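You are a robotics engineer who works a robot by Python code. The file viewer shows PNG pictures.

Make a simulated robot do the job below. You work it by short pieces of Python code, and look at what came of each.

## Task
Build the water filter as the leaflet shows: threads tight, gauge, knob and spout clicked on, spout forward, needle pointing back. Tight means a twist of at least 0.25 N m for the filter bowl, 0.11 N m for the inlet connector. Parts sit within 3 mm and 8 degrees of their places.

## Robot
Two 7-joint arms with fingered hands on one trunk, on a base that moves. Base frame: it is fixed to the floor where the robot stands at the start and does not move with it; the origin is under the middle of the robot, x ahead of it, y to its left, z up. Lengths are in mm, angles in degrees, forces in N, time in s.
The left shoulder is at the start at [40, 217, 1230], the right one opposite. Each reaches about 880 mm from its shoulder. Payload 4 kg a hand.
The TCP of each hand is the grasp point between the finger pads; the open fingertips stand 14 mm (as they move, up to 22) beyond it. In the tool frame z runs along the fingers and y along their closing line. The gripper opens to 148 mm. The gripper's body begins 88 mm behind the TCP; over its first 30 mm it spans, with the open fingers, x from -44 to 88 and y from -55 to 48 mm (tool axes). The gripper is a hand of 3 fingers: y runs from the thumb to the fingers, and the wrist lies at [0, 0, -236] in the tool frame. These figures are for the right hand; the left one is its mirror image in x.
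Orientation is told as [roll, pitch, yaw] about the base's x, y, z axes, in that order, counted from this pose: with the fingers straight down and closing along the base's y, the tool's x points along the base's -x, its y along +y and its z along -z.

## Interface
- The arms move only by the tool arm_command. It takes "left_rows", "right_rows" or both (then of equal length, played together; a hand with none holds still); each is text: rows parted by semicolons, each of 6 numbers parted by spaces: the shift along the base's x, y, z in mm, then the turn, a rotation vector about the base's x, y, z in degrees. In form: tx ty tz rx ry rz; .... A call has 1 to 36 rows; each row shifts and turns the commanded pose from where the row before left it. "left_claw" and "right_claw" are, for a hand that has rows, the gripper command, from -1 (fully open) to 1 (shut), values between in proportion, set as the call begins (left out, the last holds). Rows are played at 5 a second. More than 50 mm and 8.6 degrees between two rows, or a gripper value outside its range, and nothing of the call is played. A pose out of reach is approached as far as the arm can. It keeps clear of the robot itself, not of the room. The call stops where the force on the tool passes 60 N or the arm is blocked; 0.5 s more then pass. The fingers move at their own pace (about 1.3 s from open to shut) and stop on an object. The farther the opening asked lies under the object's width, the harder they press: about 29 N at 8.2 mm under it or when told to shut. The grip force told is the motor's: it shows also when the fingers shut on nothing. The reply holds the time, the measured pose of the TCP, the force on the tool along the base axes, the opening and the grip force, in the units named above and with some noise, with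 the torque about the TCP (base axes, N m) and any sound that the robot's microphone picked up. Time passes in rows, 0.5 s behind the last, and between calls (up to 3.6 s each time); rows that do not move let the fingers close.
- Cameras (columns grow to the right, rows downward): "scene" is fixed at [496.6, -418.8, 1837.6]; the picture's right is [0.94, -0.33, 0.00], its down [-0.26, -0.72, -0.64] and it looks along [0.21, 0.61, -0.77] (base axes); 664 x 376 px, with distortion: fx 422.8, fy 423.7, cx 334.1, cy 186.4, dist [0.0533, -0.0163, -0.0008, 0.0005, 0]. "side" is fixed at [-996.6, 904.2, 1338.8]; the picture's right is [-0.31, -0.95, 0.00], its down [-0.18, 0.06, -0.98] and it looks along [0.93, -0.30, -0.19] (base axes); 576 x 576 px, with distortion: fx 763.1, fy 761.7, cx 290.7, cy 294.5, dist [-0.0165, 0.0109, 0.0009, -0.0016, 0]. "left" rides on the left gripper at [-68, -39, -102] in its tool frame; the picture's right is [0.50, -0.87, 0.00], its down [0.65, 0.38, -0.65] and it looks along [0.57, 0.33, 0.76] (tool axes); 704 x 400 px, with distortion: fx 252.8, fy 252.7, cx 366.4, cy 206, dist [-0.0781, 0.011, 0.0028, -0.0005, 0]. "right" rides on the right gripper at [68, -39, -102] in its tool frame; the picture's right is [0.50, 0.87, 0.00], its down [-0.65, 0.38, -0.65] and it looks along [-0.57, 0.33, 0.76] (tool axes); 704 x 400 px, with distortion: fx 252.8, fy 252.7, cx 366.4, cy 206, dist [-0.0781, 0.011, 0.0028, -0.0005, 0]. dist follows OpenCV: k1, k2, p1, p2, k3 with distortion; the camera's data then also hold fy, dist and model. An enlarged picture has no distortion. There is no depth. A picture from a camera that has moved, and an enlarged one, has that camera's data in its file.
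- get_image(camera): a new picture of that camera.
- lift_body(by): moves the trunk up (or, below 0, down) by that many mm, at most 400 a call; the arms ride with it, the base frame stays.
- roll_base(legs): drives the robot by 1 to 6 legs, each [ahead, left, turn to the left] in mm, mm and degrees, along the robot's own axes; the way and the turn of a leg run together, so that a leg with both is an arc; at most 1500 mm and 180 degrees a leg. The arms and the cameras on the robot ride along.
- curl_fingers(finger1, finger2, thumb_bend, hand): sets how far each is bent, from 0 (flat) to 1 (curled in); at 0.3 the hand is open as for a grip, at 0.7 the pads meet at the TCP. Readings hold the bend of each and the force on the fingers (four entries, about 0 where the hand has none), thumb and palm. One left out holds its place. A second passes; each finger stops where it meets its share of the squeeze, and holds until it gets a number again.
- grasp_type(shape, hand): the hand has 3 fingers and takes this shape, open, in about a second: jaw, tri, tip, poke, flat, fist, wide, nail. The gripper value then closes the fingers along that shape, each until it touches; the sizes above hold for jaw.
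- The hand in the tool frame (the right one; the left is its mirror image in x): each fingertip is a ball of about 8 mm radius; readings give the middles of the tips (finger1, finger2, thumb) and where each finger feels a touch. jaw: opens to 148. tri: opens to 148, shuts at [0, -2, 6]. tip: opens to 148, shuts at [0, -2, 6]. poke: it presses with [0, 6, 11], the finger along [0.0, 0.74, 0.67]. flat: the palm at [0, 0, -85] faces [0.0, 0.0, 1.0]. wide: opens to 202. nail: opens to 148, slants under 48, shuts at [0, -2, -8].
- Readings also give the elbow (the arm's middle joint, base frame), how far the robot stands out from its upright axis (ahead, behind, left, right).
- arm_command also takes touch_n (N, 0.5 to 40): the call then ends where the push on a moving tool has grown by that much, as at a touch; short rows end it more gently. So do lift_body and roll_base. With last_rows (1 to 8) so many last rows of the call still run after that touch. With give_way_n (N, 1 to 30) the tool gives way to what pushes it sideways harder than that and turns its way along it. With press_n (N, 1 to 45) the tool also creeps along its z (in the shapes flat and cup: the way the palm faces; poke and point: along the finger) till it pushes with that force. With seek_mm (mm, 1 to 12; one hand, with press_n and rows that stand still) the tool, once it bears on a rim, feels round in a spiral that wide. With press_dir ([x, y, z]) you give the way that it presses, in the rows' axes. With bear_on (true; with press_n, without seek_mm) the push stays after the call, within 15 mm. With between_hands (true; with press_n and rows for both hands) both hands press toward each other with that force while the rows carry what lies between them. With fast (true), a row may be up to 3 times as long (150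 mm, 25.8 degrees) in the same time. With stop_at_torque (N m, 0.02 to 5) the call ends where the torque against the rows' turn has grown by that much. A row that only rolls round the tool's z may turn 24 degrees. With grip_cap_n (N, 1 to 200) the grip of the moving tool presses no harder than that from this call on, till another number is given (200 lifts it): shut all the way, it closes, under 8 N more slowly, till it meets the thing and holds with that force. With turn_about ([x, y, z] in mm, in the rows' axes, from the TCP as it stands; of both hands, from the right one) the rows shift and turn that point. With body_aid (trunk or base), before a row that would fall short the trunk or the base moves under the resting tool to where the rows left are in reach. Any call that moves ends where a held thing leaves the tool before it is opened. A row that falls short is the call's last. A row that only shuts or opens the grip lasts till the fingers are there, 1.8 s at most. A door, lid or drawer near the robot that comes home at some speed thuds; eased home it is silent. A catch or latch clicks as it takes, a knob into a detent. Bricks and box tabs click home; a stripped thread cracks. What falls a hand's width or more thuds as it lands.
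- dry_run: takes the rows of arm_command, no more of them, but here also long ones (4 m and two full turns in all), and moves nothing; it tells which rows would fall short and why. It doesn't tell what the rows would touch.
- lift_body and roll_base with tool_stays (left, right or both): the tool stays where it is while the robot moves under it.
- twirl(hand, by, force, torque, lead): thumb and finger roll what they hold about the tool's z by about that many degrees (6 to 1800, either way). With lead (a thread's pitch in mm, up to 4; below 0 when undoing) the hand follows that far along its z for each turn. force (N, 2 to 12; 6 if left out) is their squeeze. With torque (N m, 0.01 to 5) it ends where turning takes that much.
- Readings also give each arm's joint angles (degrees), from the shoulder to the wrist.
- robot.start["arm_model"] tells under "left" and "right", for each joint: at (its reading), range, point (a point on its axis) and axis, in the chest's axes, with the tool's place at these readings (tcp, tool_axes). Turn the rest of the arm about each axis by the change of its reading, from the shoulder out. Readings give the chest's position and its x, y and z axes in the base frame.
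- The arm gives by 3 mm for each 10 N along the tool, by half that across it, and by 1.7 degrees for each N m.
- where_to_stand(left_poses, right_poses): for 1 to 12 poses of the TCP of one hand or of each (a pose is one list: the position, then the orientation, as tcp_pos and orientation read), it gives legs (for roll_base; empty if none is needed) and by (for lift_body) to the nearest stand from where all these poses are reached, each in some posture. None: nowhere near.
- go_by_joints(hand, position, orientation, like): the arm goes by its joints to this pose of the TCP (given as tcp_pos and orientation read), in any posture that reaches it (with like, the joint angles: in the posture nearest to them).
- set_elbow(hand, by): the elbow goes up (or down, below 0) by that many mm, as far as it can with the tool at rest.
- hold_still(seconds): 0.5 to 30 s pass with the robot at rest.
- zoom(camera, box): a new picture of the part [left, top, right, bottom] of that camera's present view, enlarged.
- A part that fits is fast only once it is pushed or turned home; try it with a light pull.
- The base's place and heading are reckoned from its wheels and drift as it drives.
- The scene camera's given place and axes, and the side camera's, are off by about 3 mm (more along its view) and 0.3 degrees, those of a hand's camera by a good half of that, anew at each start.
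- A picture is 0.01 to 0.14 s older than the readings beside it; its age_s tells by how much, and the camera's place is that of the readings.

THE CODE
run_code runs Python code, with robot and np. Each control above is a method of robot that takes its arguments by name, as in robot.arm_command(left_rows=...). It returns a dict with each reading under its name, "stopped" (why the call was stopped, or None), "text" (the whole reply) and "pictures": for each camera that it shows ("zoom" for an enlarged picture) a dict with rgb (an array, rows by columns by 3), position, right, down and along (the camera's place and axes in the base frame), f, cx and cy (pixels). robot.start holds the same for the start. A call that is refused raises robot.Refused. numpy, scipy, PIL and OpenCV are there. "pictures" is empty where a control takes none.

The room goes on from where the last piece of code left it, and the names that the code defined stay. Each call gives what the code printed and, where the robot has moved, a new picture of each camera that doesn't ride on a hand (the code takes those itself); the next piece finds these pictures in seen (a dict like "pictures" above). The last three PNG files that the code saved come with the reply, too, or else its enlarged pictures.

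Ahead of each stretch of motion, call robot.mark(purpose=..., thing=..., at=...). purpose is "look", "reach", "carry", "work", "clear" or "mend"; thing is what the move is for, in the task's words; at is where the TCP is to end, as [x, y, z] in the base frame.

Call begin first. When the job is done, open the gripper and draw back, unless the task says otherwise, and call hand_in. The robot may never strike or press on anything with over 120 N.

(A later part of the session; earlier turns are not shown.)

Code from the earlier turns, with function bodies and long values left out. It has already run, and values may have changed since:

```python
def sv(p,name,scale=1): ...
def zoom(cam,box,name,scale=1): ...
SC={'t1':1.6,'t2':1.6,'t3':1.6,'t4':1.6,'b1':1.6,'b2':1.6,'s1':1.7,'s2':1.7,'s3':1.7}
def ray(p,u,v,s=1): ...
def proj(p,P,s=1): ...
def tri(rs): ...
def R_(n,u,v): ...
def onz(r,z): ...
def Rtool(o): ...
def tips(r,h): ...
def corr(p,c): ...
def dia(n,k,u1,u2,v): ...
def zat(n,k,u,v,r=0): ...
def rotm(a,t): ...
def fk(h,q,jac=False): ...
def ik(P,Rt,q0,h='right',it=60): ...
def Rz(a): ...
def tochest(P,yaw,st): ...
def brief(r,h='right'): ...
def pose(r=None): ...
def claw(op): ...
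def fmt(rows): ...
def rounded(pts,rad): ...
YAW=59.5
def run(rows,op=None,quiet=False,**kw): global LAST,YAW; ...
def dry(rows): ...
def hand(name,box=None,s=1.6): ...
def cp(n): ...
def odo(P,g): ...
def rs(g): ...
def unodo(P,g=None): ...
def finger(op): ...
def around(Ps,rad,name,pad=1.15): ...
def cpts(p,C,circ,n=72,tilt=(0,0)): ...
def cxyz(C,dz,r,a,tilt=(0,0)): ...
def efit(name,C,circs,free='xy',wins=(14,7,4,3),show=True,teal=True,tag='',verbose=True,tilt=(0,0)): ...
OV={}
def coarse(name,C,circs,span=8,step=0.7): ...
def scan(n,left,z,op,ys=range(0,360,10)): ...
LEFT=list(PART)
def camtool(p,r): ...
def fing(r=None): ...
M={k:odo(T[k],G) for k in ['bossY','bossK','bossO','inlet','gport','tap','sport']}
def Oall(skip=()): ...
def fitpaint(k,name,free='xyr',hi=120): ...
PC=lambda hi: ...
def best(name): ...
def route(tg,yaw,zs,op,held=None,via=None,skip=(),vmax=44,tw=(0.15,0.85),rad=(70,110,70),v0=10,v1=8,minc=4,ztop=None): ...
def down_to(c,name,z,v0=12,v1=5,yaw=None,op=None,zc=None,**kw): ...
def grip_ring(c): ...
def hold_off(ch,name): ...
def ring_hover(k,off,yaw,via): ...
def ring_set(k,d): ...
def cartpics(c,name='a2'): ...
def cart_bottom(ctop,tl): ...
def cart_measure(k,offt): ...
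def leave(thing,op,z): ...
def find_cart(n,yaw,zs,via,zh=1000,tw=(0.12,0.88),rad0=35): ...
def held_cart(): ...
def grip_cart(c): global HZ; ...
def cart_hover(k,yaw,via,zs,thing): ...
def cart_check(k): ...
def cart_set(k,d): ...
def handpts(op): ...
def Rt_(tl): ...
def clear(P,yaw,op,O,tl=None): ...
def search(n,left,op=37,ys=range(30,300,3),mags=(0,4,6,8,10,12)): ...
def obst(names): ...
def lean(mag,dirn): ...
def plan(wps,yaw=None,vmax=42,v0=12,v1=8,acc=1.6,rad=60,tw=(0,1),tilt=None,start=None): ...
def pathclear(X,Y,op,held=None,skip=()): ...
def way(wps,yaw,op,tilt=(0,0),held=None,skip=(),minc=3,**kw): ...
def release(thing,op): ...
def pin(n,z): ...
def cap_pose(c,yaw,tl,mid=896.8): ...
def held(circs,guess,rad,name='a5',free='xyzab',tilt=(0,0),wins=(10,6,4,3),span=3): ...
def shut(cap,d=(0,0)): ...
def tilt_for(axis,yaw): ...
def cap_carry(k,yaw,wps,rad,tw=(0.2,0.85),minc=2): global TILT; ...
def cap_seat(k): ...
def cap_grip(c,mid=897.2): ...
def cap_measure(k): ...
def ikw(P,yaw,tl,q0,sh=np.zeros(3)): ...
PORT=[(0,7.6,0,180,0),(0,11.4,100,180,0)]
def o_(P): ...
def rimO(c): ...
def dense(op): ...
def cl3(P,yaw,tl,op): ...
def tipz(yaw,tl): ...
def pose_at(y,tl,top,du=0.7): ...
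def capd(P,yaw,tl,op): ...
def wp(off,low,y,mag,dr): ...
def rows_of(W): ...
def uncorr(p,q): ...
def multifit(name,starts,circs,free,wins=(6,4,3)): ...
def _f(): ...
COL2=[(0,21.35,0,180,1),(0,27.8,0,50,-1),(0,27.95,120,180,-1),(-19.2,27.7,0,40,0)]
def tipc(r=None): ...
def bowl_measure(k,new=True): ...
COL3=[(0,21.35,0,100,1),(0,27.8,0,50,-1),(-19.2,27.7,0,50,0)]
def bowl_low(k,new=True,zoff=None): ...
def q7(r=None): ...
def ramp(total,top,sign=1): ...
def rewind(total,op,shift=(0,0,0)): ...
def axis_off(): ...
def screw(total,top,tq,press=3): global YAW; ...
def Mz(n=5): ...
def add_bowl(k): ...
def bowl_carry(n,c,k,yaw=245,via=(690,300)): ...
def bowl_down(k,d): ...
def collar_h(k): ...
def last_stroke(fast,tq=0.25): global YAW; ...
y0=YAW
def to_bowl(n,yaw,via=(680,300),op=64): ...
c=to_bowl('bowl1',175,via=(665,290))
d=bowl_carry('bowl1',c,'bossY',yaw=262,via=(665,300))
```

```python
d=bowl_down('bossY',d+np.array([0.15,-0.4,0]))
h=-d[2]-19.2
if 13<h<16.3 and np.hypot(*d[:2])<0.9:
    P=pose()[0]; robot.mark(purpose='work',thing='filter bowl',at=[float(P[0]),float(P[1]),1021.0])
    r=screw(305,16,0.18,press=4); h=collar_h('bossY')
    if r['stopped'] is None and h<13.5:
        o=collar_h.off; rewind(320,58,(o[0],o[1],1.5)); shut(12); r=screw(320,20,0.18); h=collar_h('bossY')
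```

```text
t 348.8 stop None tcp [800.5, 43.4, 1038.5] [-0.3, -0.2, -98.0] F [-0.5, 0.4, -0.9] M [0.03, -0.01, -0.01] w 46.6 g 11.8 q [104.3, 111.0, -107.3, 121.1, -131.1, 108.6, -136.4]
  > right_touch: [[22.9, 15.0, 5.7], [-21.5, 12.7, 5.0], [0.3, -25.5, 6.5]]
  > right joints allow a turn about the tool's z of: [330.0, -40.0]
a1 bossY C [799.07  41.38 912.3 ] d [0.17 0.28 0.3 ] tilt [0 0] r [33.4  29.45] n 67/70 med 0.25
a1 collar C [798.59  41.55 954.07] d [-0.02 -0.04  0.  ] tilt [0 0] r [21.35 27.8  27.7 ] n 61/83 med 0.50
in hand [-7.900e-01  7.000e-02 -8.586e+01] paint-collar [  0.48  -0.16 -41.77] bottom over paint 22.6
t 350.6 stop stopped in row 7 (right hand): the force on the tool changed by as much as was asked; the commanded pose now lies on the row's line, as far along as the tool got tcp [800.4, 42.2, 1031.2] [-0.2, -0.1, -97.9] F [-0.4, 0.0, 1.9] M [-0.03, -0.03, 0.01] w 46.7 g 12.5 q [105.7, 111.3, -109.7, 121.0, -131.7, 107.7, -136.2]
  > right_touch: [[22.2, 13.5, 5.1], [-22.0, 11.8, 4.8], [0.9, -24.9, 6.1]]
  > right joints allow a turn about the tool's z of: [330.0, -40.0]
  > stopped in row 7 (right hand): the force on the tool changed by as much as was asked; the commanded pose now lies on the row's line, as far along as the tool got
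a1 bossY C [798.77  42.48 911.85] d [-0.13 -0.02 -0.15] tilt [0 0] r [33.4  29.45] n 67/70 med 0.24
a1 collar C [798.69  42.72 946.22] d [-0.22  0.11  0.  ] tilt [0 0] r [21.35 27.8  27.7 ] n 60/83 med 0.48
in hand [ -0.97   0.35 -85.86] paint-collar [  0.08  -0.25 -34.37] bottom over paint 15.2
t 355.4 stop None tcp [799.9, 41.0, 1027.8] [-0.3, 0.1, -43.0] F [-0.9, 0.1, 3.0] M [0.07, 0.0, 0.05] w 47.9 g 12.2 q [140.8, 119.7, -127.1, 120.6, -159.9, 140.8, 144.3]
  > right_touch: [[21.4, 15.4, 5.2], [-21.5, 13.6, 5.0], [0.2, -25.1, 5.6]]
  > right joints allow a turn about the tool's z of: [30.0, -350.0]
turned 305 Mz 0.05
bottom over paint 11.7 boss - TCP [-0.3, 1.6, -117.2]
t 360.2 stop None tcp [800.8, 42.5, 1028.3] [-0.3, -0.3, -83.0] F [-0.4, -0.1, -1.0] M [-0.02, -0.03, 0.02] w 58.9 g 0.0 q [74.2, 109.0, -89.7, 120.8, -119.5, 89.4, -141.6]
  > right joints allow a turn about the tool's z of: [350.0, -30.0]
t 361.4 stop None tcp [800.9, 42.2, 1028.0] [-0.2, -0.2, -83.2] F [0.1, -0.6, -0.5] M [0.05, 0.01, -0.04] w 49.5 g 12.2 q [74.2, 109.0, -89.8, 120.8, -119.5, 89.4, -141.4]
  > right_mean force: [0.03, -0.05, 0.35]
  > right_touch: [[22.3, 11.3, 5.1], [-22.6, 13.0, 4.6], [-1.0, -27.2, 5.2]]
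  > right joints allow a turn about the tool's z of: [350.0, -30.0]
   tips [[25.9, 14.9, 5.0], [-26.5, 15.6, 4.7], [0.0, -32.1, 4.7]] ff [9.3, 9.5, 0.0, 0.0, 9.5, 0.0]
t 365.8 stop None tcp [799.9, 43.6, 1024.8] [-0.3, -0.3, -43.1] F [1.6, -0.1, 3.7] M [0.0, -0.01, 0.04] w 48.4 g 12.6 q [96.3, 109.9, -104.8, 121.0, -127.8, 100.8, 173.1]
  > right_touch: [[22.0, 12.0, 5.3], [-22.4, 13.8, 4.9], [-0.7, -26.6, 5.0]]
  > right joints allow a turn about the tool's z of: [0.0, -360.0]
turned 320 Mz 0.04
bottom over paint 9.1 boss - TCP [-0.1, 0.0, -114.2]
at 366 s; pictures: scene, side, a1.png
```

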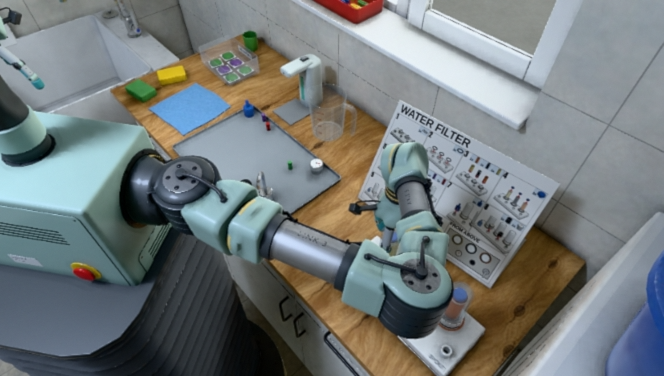

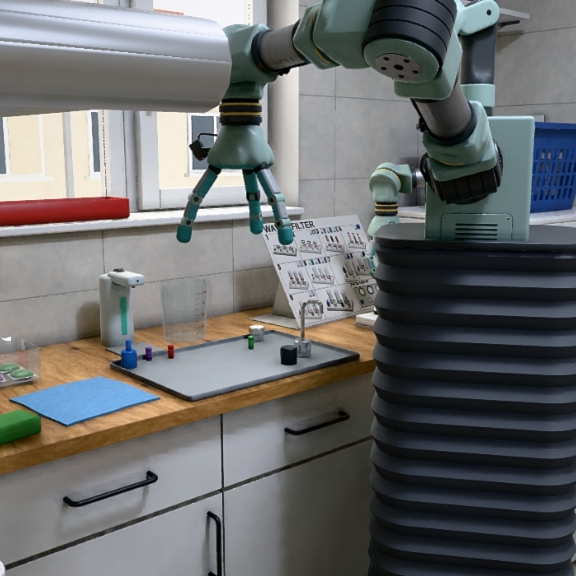

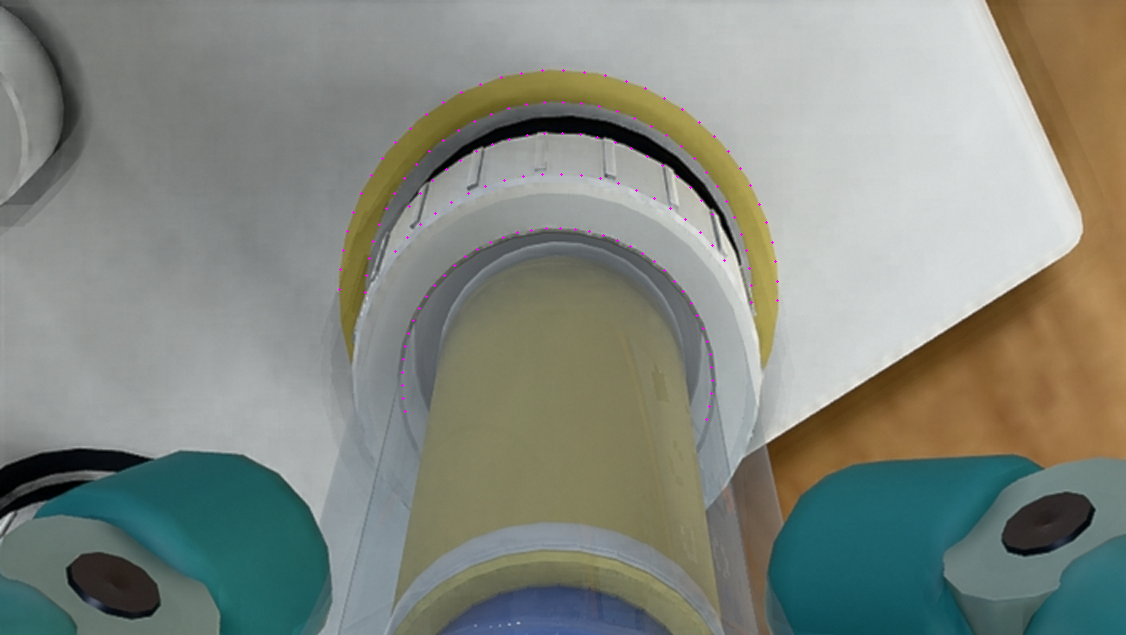

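```python
M['bossY'][:2]=[799.5,42.6]; add_bowl('bossY')
print(PORT)
for k in ['inlet','gport','tap','sport']:
    O=[o for o in Oall() if o[4]!=k]
    for op,z in ((12,945),(24,945),(34,935),(48,935)):
        print(k,op,z,' '.join('%d:%d'%(y,clear(np.r_[M[k][:2],z],y,op,O,(0,0))[0]) for y in range(-70,140,10)))
for n,z,op in (('green',915,30),('red',915,30),('purple',915,30),('conn',912,50),('gauge',915,54),('knob',914,52),('spout',915,52)):
    O=Oall((n,)); print(n,pin(n,z).round(0),' '.join('%d:%d'%(y,clear(pin(n,z),y,op,O,(0,0))[0]) for y in range(-30,260,15)))
```

```text
[(0, 7.6, 0, 180, 0), (0, 11.4, 100, 180, 0)]
inlet 12 945 -70:15 -60:9 -50:5 -40:4 -30:5 -20:8 -10:14 0:17 10:14 20:13 30:14 40:16 50:15 60:9 70:5 80:4 90:5 100:8 110:13 120:4 130:2
inlet 24 945 -70:13 -60:6 -50:1 -40:0 -30:1 -20:5 -10:11 0:17 10:14 20:13 30:14 40:16 50:13 60:6 70:1 80:0 90:1 100:5 110:11 120:4 130:2
inlet 34 935 -70:11 -60:4 -50:-1 -40:-3 -30:-1 -20:3 -10:10 0:13 10:10 20:9 30:10 40:13 50:11 60:4 70:-1 80:-3 90:-1 100:3 110:7 120:-3 130:-7
inlet 48 935 -70:9 -60:1 -50:-4 -40:-7 -30:-5 -20:0 -10:8 0:13 10:10 20:9 30:10 40:13 50:9 60:1 70:-4 80:-7 90:-5 100:0 110:7 120:-3 130:-7
gport 12 945 -70:12 -60:10 -50:7 -40:6 -30:8 -20:12 -10:18 0:12 10:7 20:4 30:4 40:7 50:12 60:10 70:7 80:6 90:8 100:12 110:11 120:3 130:2
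gport 24 945 -70:9 -60:7 -50:3 -40:2 -30:4 -20:9 -10:15 0:9 10:3 20:0 30:0 40:3 50:9 60:7 70:3 80:2 90:4 100:9 110:11 120:3 130:2
gport 34 935 -70:7 -60:4 -50:0 -40:-1 -30:1 -20:6 -10:14 0:7 10:1 20:-2 30:-2 40:0 50:7 60:4 70:0 80:-1 90:1 100:6 110:5 120:-5 130:-7
gport 48 935 -70:5 -60:1 -50:-3 -40:-5 -30:-2 -20:4 -10:12 0:5 10:-2 20:-6 30:-6 40:-2 50:5 60:1 70:-3 80:-5 90:-2 100:4 110:5 120:-5 130:-7
tap 12 945 -70:12 -60:10 -50:7 -40:6 -30:8 -20:12 -10:18 0:11 10:7 20:4 30:4 40:7 50:12 60:10 70:7 80:6 90:8 100:12 110:11 120:3 130:2
tap 24 945 -70:9 -60:7 -50:3 -40:2 -30:4 -20:9 -10:16 0:8 10:3 20:0 30:0 40:3 50:9 60:7 70:3 80:2 90:4 100:9 110:11 120:3 130:2
tap 34 935 -70:7 -60:4 -50:0 -40:0 -30:1 -20:7 -10:14 0:6 10:0 20:-3 30:-2 40:0 50:7 60:4 70:0 80:0 90:1 100:7 110:5 120:-5 130:-7
tap 48 935 -70:5 -60:1 -50:-3 -40:-5 -30:-1 -20:4 -10:12 0:4 10:-2 20:-7 30:-6 40:-2 50:5 60:1 70:-3 80:-5 90:-1 100:4 110:5 120:-5 130:-7
sport 12 945 -70:11 -60:15 -50:13 -40:11 -30:12 -20:14 -10:14 0:8 10:3 20:1 30:2 40:6 50:11 60:15 70:13 80:11 90:12 100:14 110:14 120:8 130:3
sport 24 945 -70:9 -60:15 -50:13 -40:11 -30:12 -20:14 -10:11 0:4 10:0 20:-2 30:-1 40:2 50:9 60:15 70:13 80:11 90:12 100:14 110:11 120:4 130:0
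sport 34 935 -70:7 -60:12 -50:8 -40:7 -30:8 -20:10 -10:10 0:2 10:-3 20:-5 30:-4 40:0 50:7 60:12 70:8 80:7 90:8 100:10 110:10 120:2 130:-3
sport 48 935 -70:5 -60:12 -50:8 -40:7 -30:8 -20:10 -10:9 0:0 10:-6 20:-9 30:-8 40:-2 50:5 60:12 70:8 80:7 90:8 100:10 110:9 120:0 130:-6
green [663. 450. 915.] -30:20 -15:28 0:34 15:27 30:23 45:16 60:13 75:14 90:20 105:28 120:37 135:32 150:23 165:16 180:13 195:14 210:20 225:28 240:37 255:32
red [643. 639. 915.] -30:8 -15:15 0:11 15:15 30:12 45:5 60:1 75:2 90:8 105:15 120:11 135:15 150:7 165:-14 180:-30 195:-16 210:5 225:15 240:11 255:15
purple [641. 689. 915.] -30:0 -15:-1 0:1 15:4 30:11 45:13 60:14 75:4 90:0 105:-1 120:1 135:-19 150:-41 165:-21 180:1 195:4 210:0 225:-1 240:1 255:4
conn [600. 736. 912.] -30:31 -15:34 0:23 15:12 30:4 45:3 60:10 75:21 90:31 105:25 120:10 135:7 150:4 165:3 180:10 195:21 210:31 225:34 240:23 255:12
gauge [736. 415. 915.] -30:34 -15:24 0:19 15:20 30:27 45:38 60:49 75:46 90:34 105:24 120:19 135:20 150:27 165:38 180:32 195:17 210:11 225:16 240:19 255:20
knob [520. 406. 914.] -30:15 -15:13 0:16 15:6 30:-2 45:-5 60:-1 75:-6 90:-9 105:0 120:8 135:6 150:-2 165:-5 180:-1 195:8 210:15 225:13 240:16 255:6
spout [568. 358. 915.] -30:0 -15:-4 0:-2 15:6 30:18 45:29 60:21 75:9 90:0 105:-4 120:-2 135:6 150:18 165:29 180:21 195:9 210:0 225:-4 240:-2 255:6
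at 366 s; pictures: none, as the robot has not moved
```

```python
rewind(316,58,(0,0,2)); shut(12); r=screw(316,20,0.18); h=collar_h('bossY')
if r['stopped'] is None:
    rewind(305,58,(0,0,2)); shut(14); r=last_stroke((h-5.0)*120-70,tq=0.32); h=collar_h('bossY')
```

```text
t 370.6 stop None tcp [799.7, 44.0, 1025.8] [-0.3, -0.2, -86.7] F [0.2, -0.5, 0.1] M [-0.01, -0.01, 0.02] w 59.2 g 0.0 q [55.7, 109.8, -77.6, 121.0, -113.2, 79.6, -133.9]
  > right joints allow a turn about the tool's z of: [340.0, -40.0]
t 371.9 stop None tcp [800.0, 44.0, 1025.3] [-0.3, -0.2, -86.9] F [0.9, 0.0, 0.1] M [-0.01, 0.0, 0.01] w 46.8 g 11.9 q [55.7, 109.7, -77.6, 121.0, -113.2, 79.6, -133.8]
  > right_mean force: [0.06, -0.11, 0.1]
  > right_touch: [[20.8, 12.0, 6.1], [-21.8, 12.5, 5.2], [0.3, -24.5, 4.8]]
  > right joints allow a turn about the tool's z of: [340.0, -40.0]
   tips [[26.0, 14.4, 5.6], [-27.0, 14.9, 4.7], [0.5, -30.2, 5.3]] ff [10.2, 10.2, 0.0, 0.1, 9.5, 0.1]
t 376.3 stop None tcp [799.7, 42.5, 1022.6] [-0.4, -0.1, -42.6] F [0.6, 1.8, 0.4] M [0.02, -0.03, 0.07] w 46.8 g 12.6 q [93.1, 109.7, -102.7, 121.1, -126.4, 99.2, 173.6]
  > right_touch: [[20.4, 13.2, 6.3], [-21.8, 13.3, 5.5], [-0.3, -25.7, 4.9]]
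  > right joints allow a turn about the tool's z of: [0.0, -360.0]
turned 316 Mz 0.07
bottom over paint 6.3 boss - TCP [1.1, -0.0, -112.5]
t 380.9 stop None tcp [799.6, 42.5, 1024.9] [0.0, -0.3, -97.9] F [-0.6, -0.1, 0.7] M [-0.01, 0.0, 0.03] w 57.8 g 0.1 q [56.6, 110.0, -78.0, 121.3, -113.6, 80.0, -122.7]
  > right joints allow a turn about the tool's z of: [330.0, -50.0]
t 382.1 stop None tcp [799.8, 42.5, 1024.4] [-0.1, -0.3, -98.0] F [1.1, 0.2, 0.3] M [0.02, -0.02, 0.01] w 46.9 g 13.8 q [56.6, 109.9, -78.1, 121.3, -113.6, 80.0, -122.5]
  > right_mean force: [0.26, 0.62, 0.13]
  > right_touch: [[21.7, 13.7, 5.8], [-21.9, 12.7, 4.6], [0.0, -24.9, 4.6]]
  > right joints allow a turn about the tool's z of: [330.0, -50.0]
   tips [[26.1, 14.6, 6.5], [-26.9, 15.5, 4.9], [0.0, -30.6, 5.3]] ff [12.5, 11.8, 0.0, 0.0, 11.6, 0.1]
t 387.8 stop stopped in row 25 (right hand): the torque grew by the amount asked; the commanded pose is now the measured one tcp [799.1, 44.1, 1022.4] [-0.5, -0.1, 97.8] F [0.6, 1.8, 0.1] M [-0.05, 0.0, 0.3] w 47.1 g 13.7 q [66.1, 109.7, -84.7, 121.6, -116.9, 83.8, 40.3]
  > right_touch: [[23.5, 10.9, 5.9], [-20.8, 12.4, 4.2], [-0.5, -24.7, 4.8]]
  > right joints allow a turn about the tool's z of: [140.0, -220.0]
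  > stopped in row 25 (right hand): the torque grew by the amount asked; the commanded pose is now the measured one
turned 164 Mz 0.3
bottom over paint 6.1 boss - TCP [-2.2, 1.6, -112.6]
at 388 s; pictures: scene, side, a1.png
```

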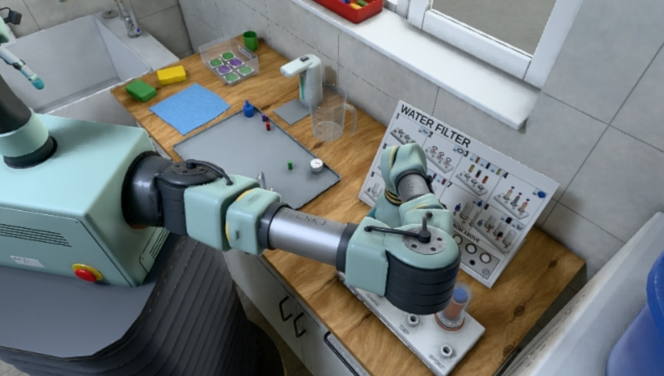

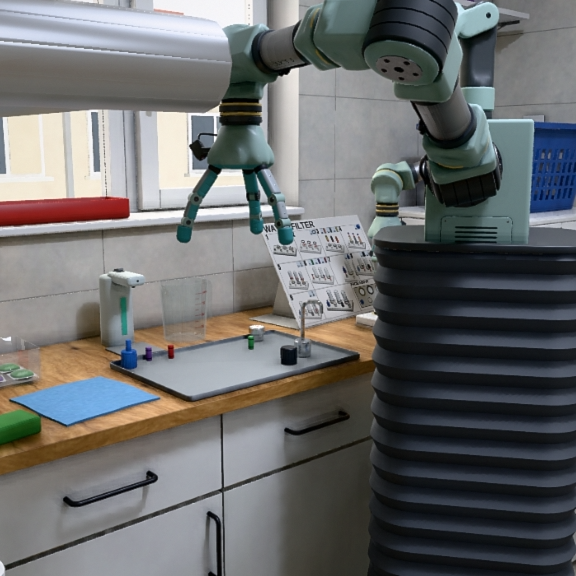

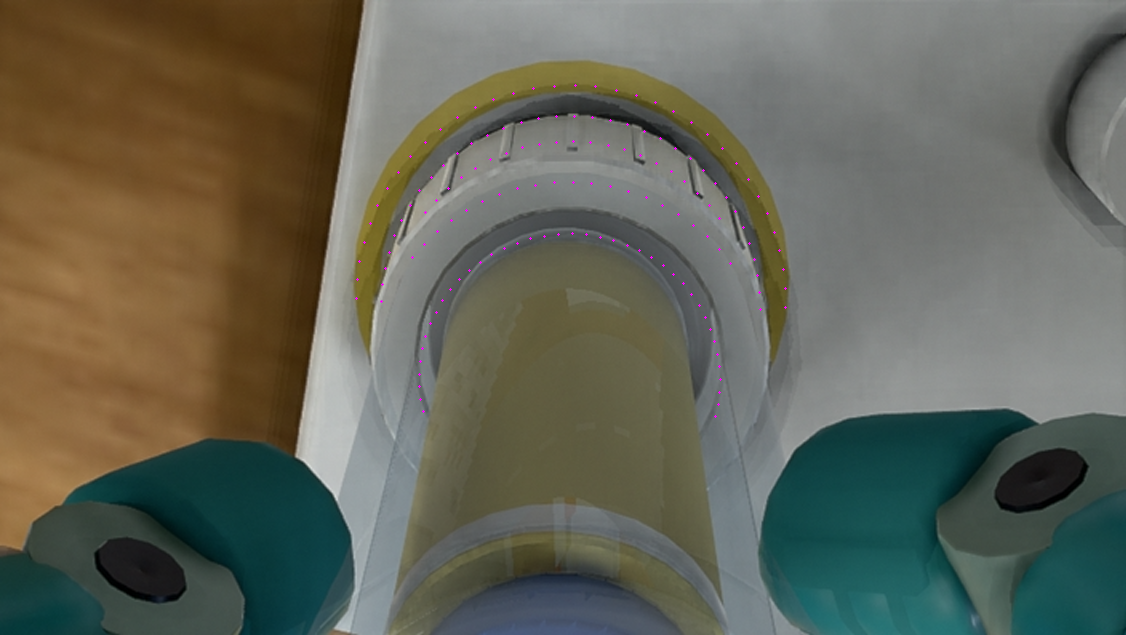

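```python
OV.clear(); PC0=[(0,33.4,0,85,0),(0,29.45,0,85,0)]; P2=best('a1')[1]
cy,_=multifit('a1',[(P2+[dx,dy,-110],(0,0)) for dx in (-1,1) for dy in (-1,1)],PC0,'xyz')
ch,_=multifit('a1',[(cy+[0,0,h],(0,0)) for h in (23,26,29)],COL3,'z'); h=ch[2]-19.2-cy[2]; print('bottom over paint',h)
if h<5.8:
    release('filter bowl',60)
    P=pose()[0]; B=pin('green',945)
    rows=way([[P[0],P[1],1075],[700,280,1060],[B[0],B[1],1010],B],103,lambda i:60 if i<5 else 32,rad=45,tw=(0.2,0.9))
    print(np.round(np.cumsum(np.array(way.rows)[:,:3],0)[:7]+P))
```

```text
a1  C [799.79  41.9  910.8 ] d [ 0.7   0.07 -2.29] tilt [0 0] r [33.4  29.45] n 63/70 med 0.26
a1  C [799.79  41.95 910.47] d [-1.31  0.12 -2.62] tilt [0 0] r [33.4  29.45] n 62/70 med 0.21
a1  C [797.95  44.5  910.52] d [-1.15  0.67 -2.56] tilt [0 0] r [33.4  29.45] n 42/70 med 0.76
a1  C [799.09  45.38 899.35] d [ -2.01   1.55 -13.74] tilt [0 0] r [33.4  29.45] n 36/70 med 0.78
a1  C [799.79  41.9  934.98] d [0.   0.   1.19] tilt [0 0] r [21.35 27.8  27.7 ] n 48/83 med 0.51
a1  C [799.79  41.9  934.97] d [ 0.    0.   -1.83] tilt [0 0] r [21.35 27.8  27.7 ] n 48/83 med 0.53
a1  C [799.79  41.9  934.97] d [ 0.    0.   -4.82] tilt [0 0] r [21.35 27.8  27.7 ] n 48/83 med 0.53
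bottom over paint 4.987852063247487
  > right_mean force: [0.14, 0.73, 0.57]
  > right joints allow a turn about the tool's z of: [140.0, -220.0]
clear: hand (1.6, 'bowlY', 1) held (999, '', 0) rows 17
[[ 799.   44. 1032.]
 [ 799.   45. 1046.]
 [ 794.   56. 1065.]
 [ 782.   85. 1072.]
 [ 766.  124. 1070.]
 [ 749.  164. 1067.]
 [ 732.  203. 1065.]]
at 389 s; pictures: scene, side
```

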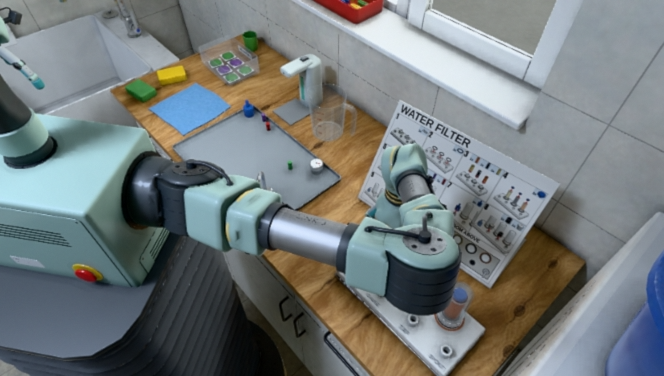

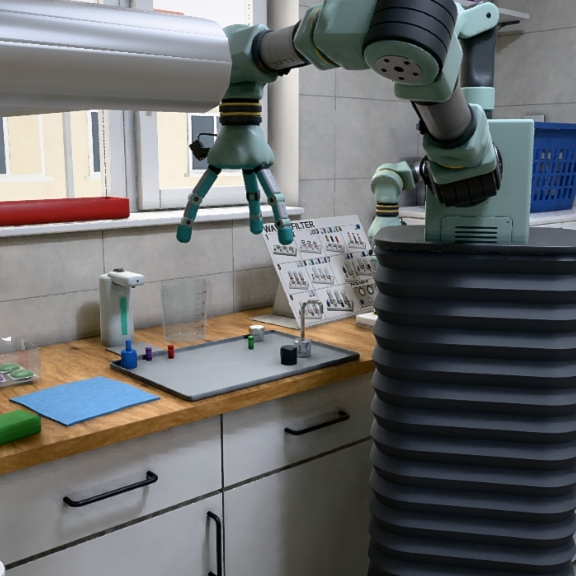

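```python
P=pose()[0]; B=pin('green',948)
rows=way([[P[0],P[1],1090],[700,280,1060],[B[0],B[1],1010],B],103,60,rad=35,tw=(0.2,0.9))
if rows is not None:
    robot.mark(purpose='reach',thing='green plug',at=[float(B[0]),float(B[1]),915.0])
    r=run(rows); OV.clear(); around([pin('green',913),pin('green',884)],12,'a2')
```

```text
clear: hand (1.7, 'bowlY', 0) held (999, '', 0) rows 18
at 389 s; pictures: scene, side
```

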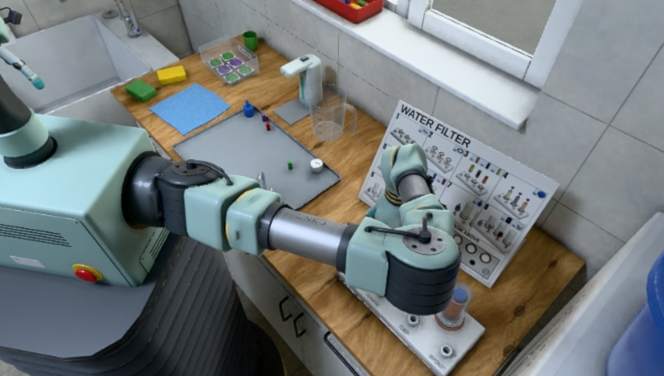

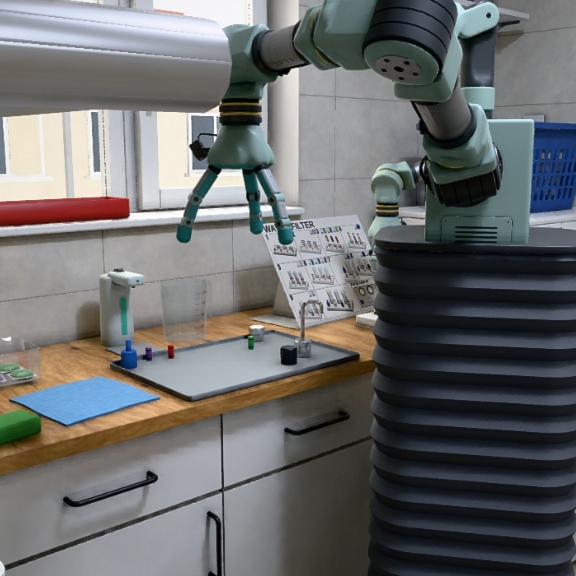

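```python
rows=way.rows
robot.mark(purpose='reach',thing='green plug',at=[float(B[0]),float(B[1]),915.0])
r=run(rows); OV.clear(); around([pin('green',913),pin('green',884)],12,'a2')
```

```text
t 393.8 stop None tcp [663.3, 450.0, 948.8] [-0.1, -0.2, 102.7] F [0.4, 0.1, -0.1] M [0.01, -0.02, 0.02] w 60.9 g 0.0 q [64.4, 40.2, -75.1, 97.0, -145.0, 109.5, 65.7]
  > right joints allow a turn about the tool's z of: [120.0, -260.0]
at 394 s; pictures: scene, side, a2.png
```

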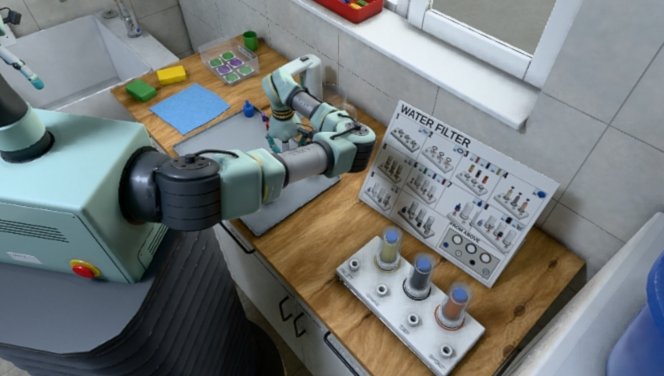

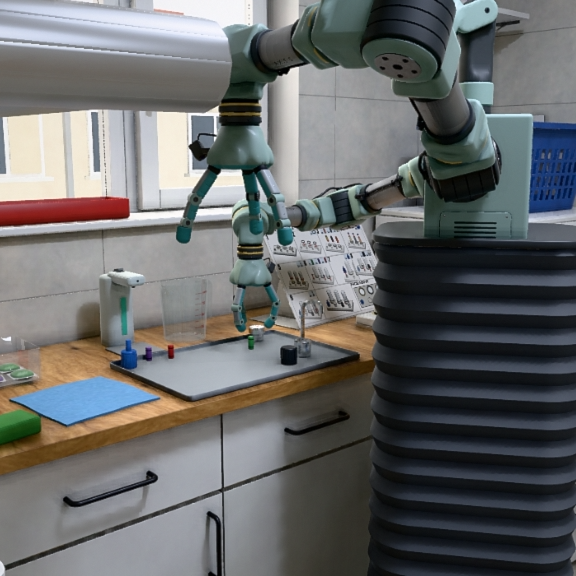

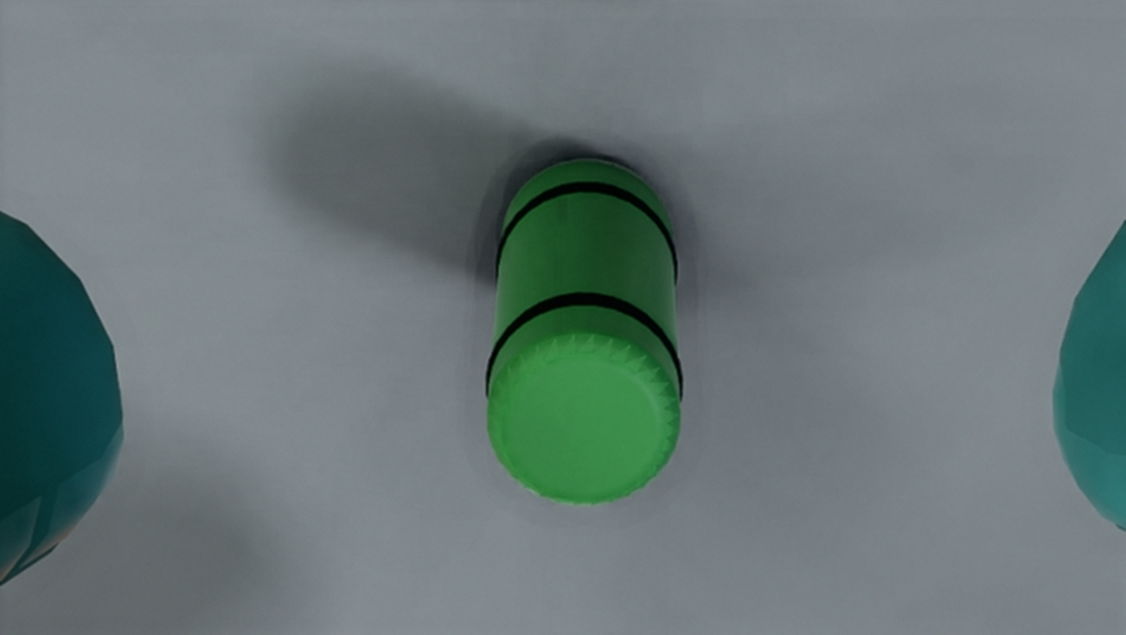

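```python
OV.clear(); TOP=[(-1.0,6.5,100,180,0),(-1.0,6.5,0,60,0)]
c=efit('a2',coarse('a2',pin('green',913.3),TOP,4,0.4),TOP,'xyr',wins=(6,4,3),tag='top'); print(best('a2'))
p=cp('a2'); sc=SC['a2']
for nm,v in (('ring hi near-top edge',308),('ring hi near-bottom edge',293),('ring lo top',193),('ring lo bottom',183),('bottom',159)):
    cdir=np.array(p['position'])[:2]-c[:2]; cdir/=np.linalg.norm(cdir)
    zs=np.arange(-34,1,0.05); uv=proj(p,np.array([np.r_[c[:2]+6.6*cdir,c[2]+z] for z in zs]),sc); print(nm,zs[np.abs(uv[:,1]-v).argmin()].round(2))
```

```text
a2 top C [662.5  449.83 912.84] d [ 0.04 -0.08  0.  ] tilt [0 0] r [6.68 6.48] n 46/58 med 0.25
(array([662.85596228, 449.91876406, 950.03520985]), array([662.41192456, 449.83752812, 951.27041969]))
ring hi near-top edge -4.4
ring hi near-bottom edge -6.65
ring lo top -22.8
ring lo bottom -24.55
bottom -28.85
at 394 s; pictures: a2.png
```

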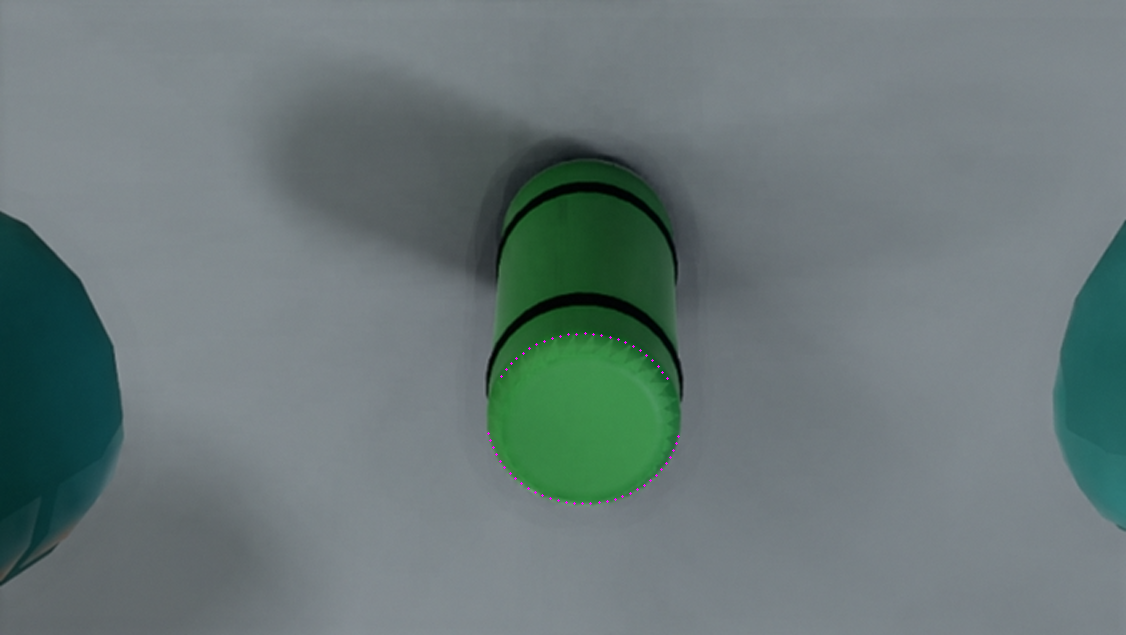

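```python
PLUG=[(-1,6.68,100,180,0),(-1,6.48,0,60,0),(-4.4,6.6,0,70,-1),(-6.65,6.6,0,70,1),(-22.8,6.6,0,70,-1),(-24.55,6.6,0,70,1),(-28.85,6.6,0,50,0)]
r=down_to(c,'a2',914.5,v0=6,v1=4,op=26); r=shut(7); print(tipc())
ch=held(PLUG,np.array([0,0,-1.5]),13,wins=(8,5,3),span=2)
```

```text
t 395.5 stop None tcp [663.6, 448.9, 912.7] [-0.1, -0.2, 102.7] F [0.5, 0.1, 1.1] M [0.06, 0.02, -0.01] w 26.7 g 0.1 q [60.5, 39.0, -75.2, 93.9, -146.3, 105.1, 66.1]
  > right joints allow a turn about the tool's z of: [120.0, -260.0]
t 396.9 stop None tcp [664.1, 448.8, 912.7] [-0.1, -0.2, 102.7] F [-0.9, -0.3, 0.5] M [-0.01, -0.03, -0.01] w 10.7 g 6.8 q [60.5, 39.0, -75.2, 93.9, -146.3, 105.1, 66.1]
  > right_mean force: [-0.08, 0.02, 0.18]
  > right_touch: [[6.4, 3.0, 5.4], [-4.9, 1.8, 5.8], [0.2, -7.2, 5.1]]
  > right joints allow a turn about the tool's z of: [120.0, -260.0]
   tips [[9.4, 5.7, 6.2], [-10.4, 5.0, 6.5], [-0.4, -13.3, 4.9]] ff [5.8, 5.6, 0.1, 0.0, 5.6, 0.0]
(array([ 0.26337521, -1.34310121]), np.float64(11.95767933446765))
a5 held C [667.49 446.81 917.51] d [ 2.98 -3.33  6.74] tilt [0.5 0.9] r [6.68 6.48 6.6  6.6  6.6  6.6  6.6 ] n 53/195 med 0.44
   in hand [-3.4  -2.29  5.24] axis [-0.008 -0.016  1.   ]
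at 397 s; pictures: scene, side, a5.png
```

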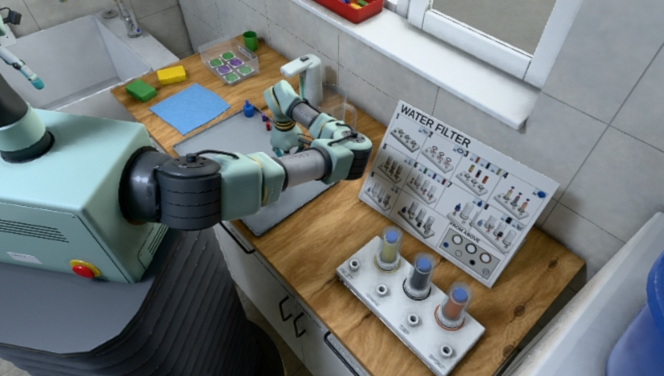

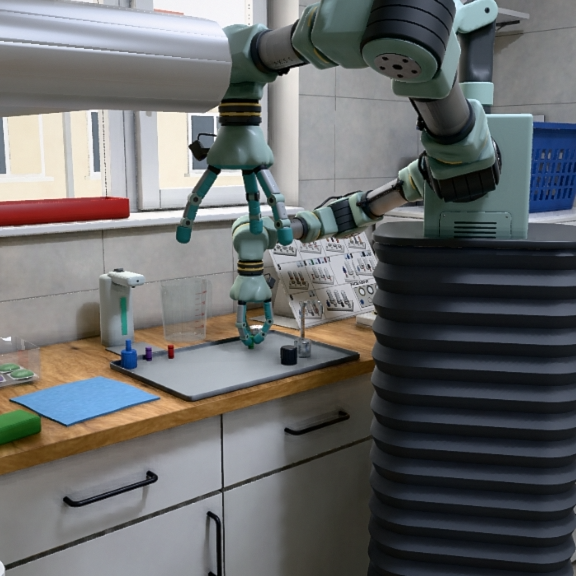

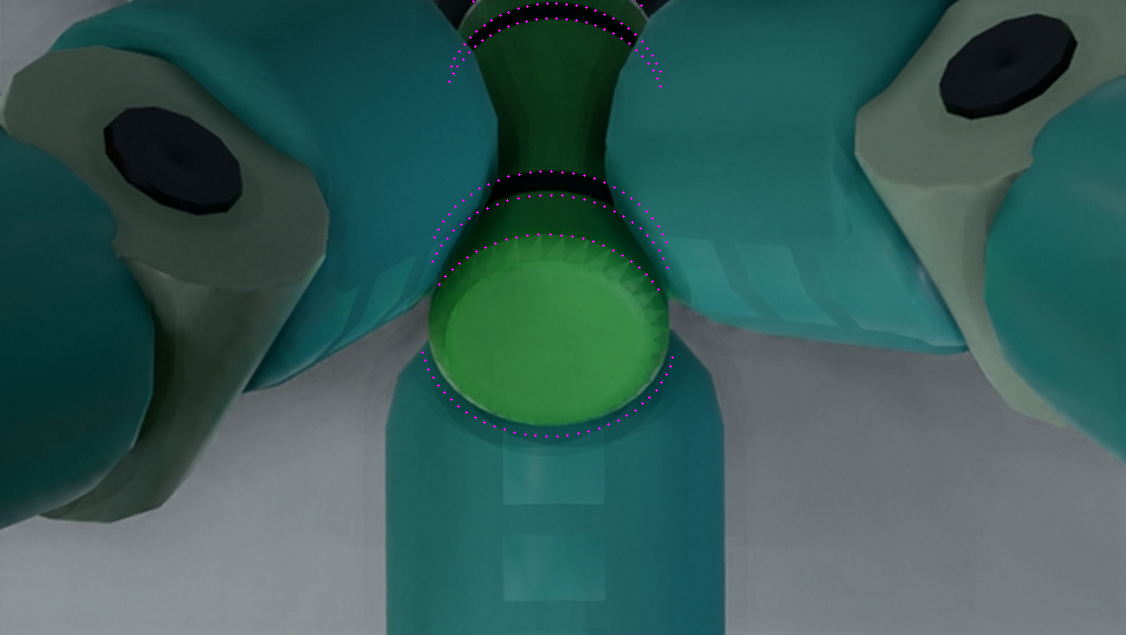

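```python
PLUGH=[(-1,6.68,95,180,0),(-1,6.48,0,55,0),(-4.4,6.6,0,22,-1),(-6.65,6.6,0,20,1),(-22.8,6.6,0,45,-1),(-24.55,6.6,0,50,1),(-28.85,6.6,0,50,0)]
def plug_held(guess,free='xyzab',name='a5',new=True,tilt=(0,0)):
    P,R=pose(); OV.clear()
    if new: around([P+R.apply(guess),P+R.apply(guess)-[0,0,32]],9,name)
    P2=best(name)[1]; Cg=P2+R.apply(guess)
    Cg=coarse(name,Cg,PLUGH[:2],2,0.25)
    ch=efit(name,Cg,PLUGH,free,wins=(8,5,3),tag='plug',teal=False,tilt=tilt)
    held.axis=R.inv().apply(Rt_(efit.tilt)[:,2]); held.off=R.inv().apply(ch-P2); held.C=ch; held.tilt=np.array(efit.tilt)
    b=cxyz(ch,-29.6,0,np.zeros(1),held.tilt)[0]; held.bot=R.inv().apply(b-P2); print('   in hand top',held.off.round(2),'bottom',held.bot.round(2),'axis',held.axis.round(3)); return b
b=plug_held(np.array([0,-0.5,0.]))
```

```text
a5 plug C [665.55 448.96 913.26] d [ 0.55 -0.54  0.99] tilt [-0.5  0.1] r [6.68 6.48 6.6  6.6  6.6  6.6  6.6 ] n 125/137 med 0.26
   in hand top [-0.88 -0.86  1.  ] bottom [ -1.21  -0.71 -28.6 ] axis [ 0.011 -0.005  1.   ]
at 397 s; pictures: a5.png
```

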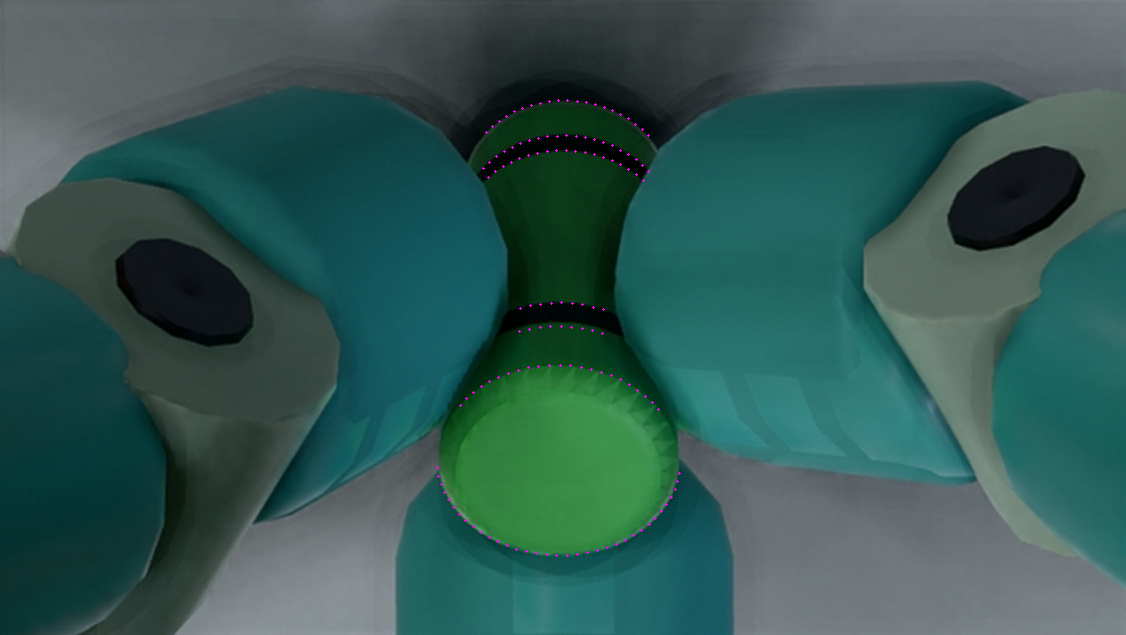

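```python
def port_look(k,name='a6'):
    Cp=np.r_[M[k][:2],930.3]; around(Cp,17,name)
    return efit(name,coarse(name,Cp,PORT,4,0.4),PORT,'xy',wins=(8,5,3),tag=k)
P=pose()[0]; o=Rz(100)@held.bot; E=np.r_[M['sport'][:2]+[0.3,-1]-o[:2],995]
rows=way([[P[0],P[1],990],[700,250,1050],[715,20,1075],[E[0]-8,E[1]+5,1075],E],100,12,held=(7,29),skip=('green',),rad=50,tw=(0.2,0.8))
if rows is not None:
    robot.mark(purpose='carry',thing='green plug',at=[float(E[0]),float(E[1]),945.0])
    r=run(rows); LEFT.remove('green'); b=plug_held(held.off,tilt=held.tilt); cp_=port_look('sport')
```

```text
clear: hand (21.5, 'bowlO', 23) held (35.0, 'sport', 23) rows 24
t 403.1 stop None tcp [821.2, -197.9, 994.1] [0.0, 0.3, 100.0] F [0.1, -0.3, 0.7] M [-0.01, -0.03, 0.0] w 11.9 g 7.0 q [70.7, 128.2, -105.9, 97.8, -100.0, 67.9, -3.6]
  > right_touch: [[6.1, 1.8, 5.5], [-5.1, 2.1, 4.6], [0.3, -8.7, 5.2]]
  > right joints allow a turn about the tool's z of: [210.0, -170.0]
a5 plug C [ 821.87 -197.57  996.33] d [ 0.43 -0.44  0.78] tilt [-0.3  0.4] r [6.68 6.48 6.6  6.6  6.6  6.6  6.6 ] n 101/137 med 0.48
   in hand top [-1.2  -1.5   1.78] bottom [ -1.17  -1.29 -27.82] axis [-0.001 -0.007  1.   ]
a6 sport C [ 823.01 -200.23  930.3 ] d [-0.12 -0.01  0.  ] tilt [0 0] r [ 7.6 11.4] n 65/105 med 0.51
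at 403 s; pictures: scene, side, a5.png, a6.png
```

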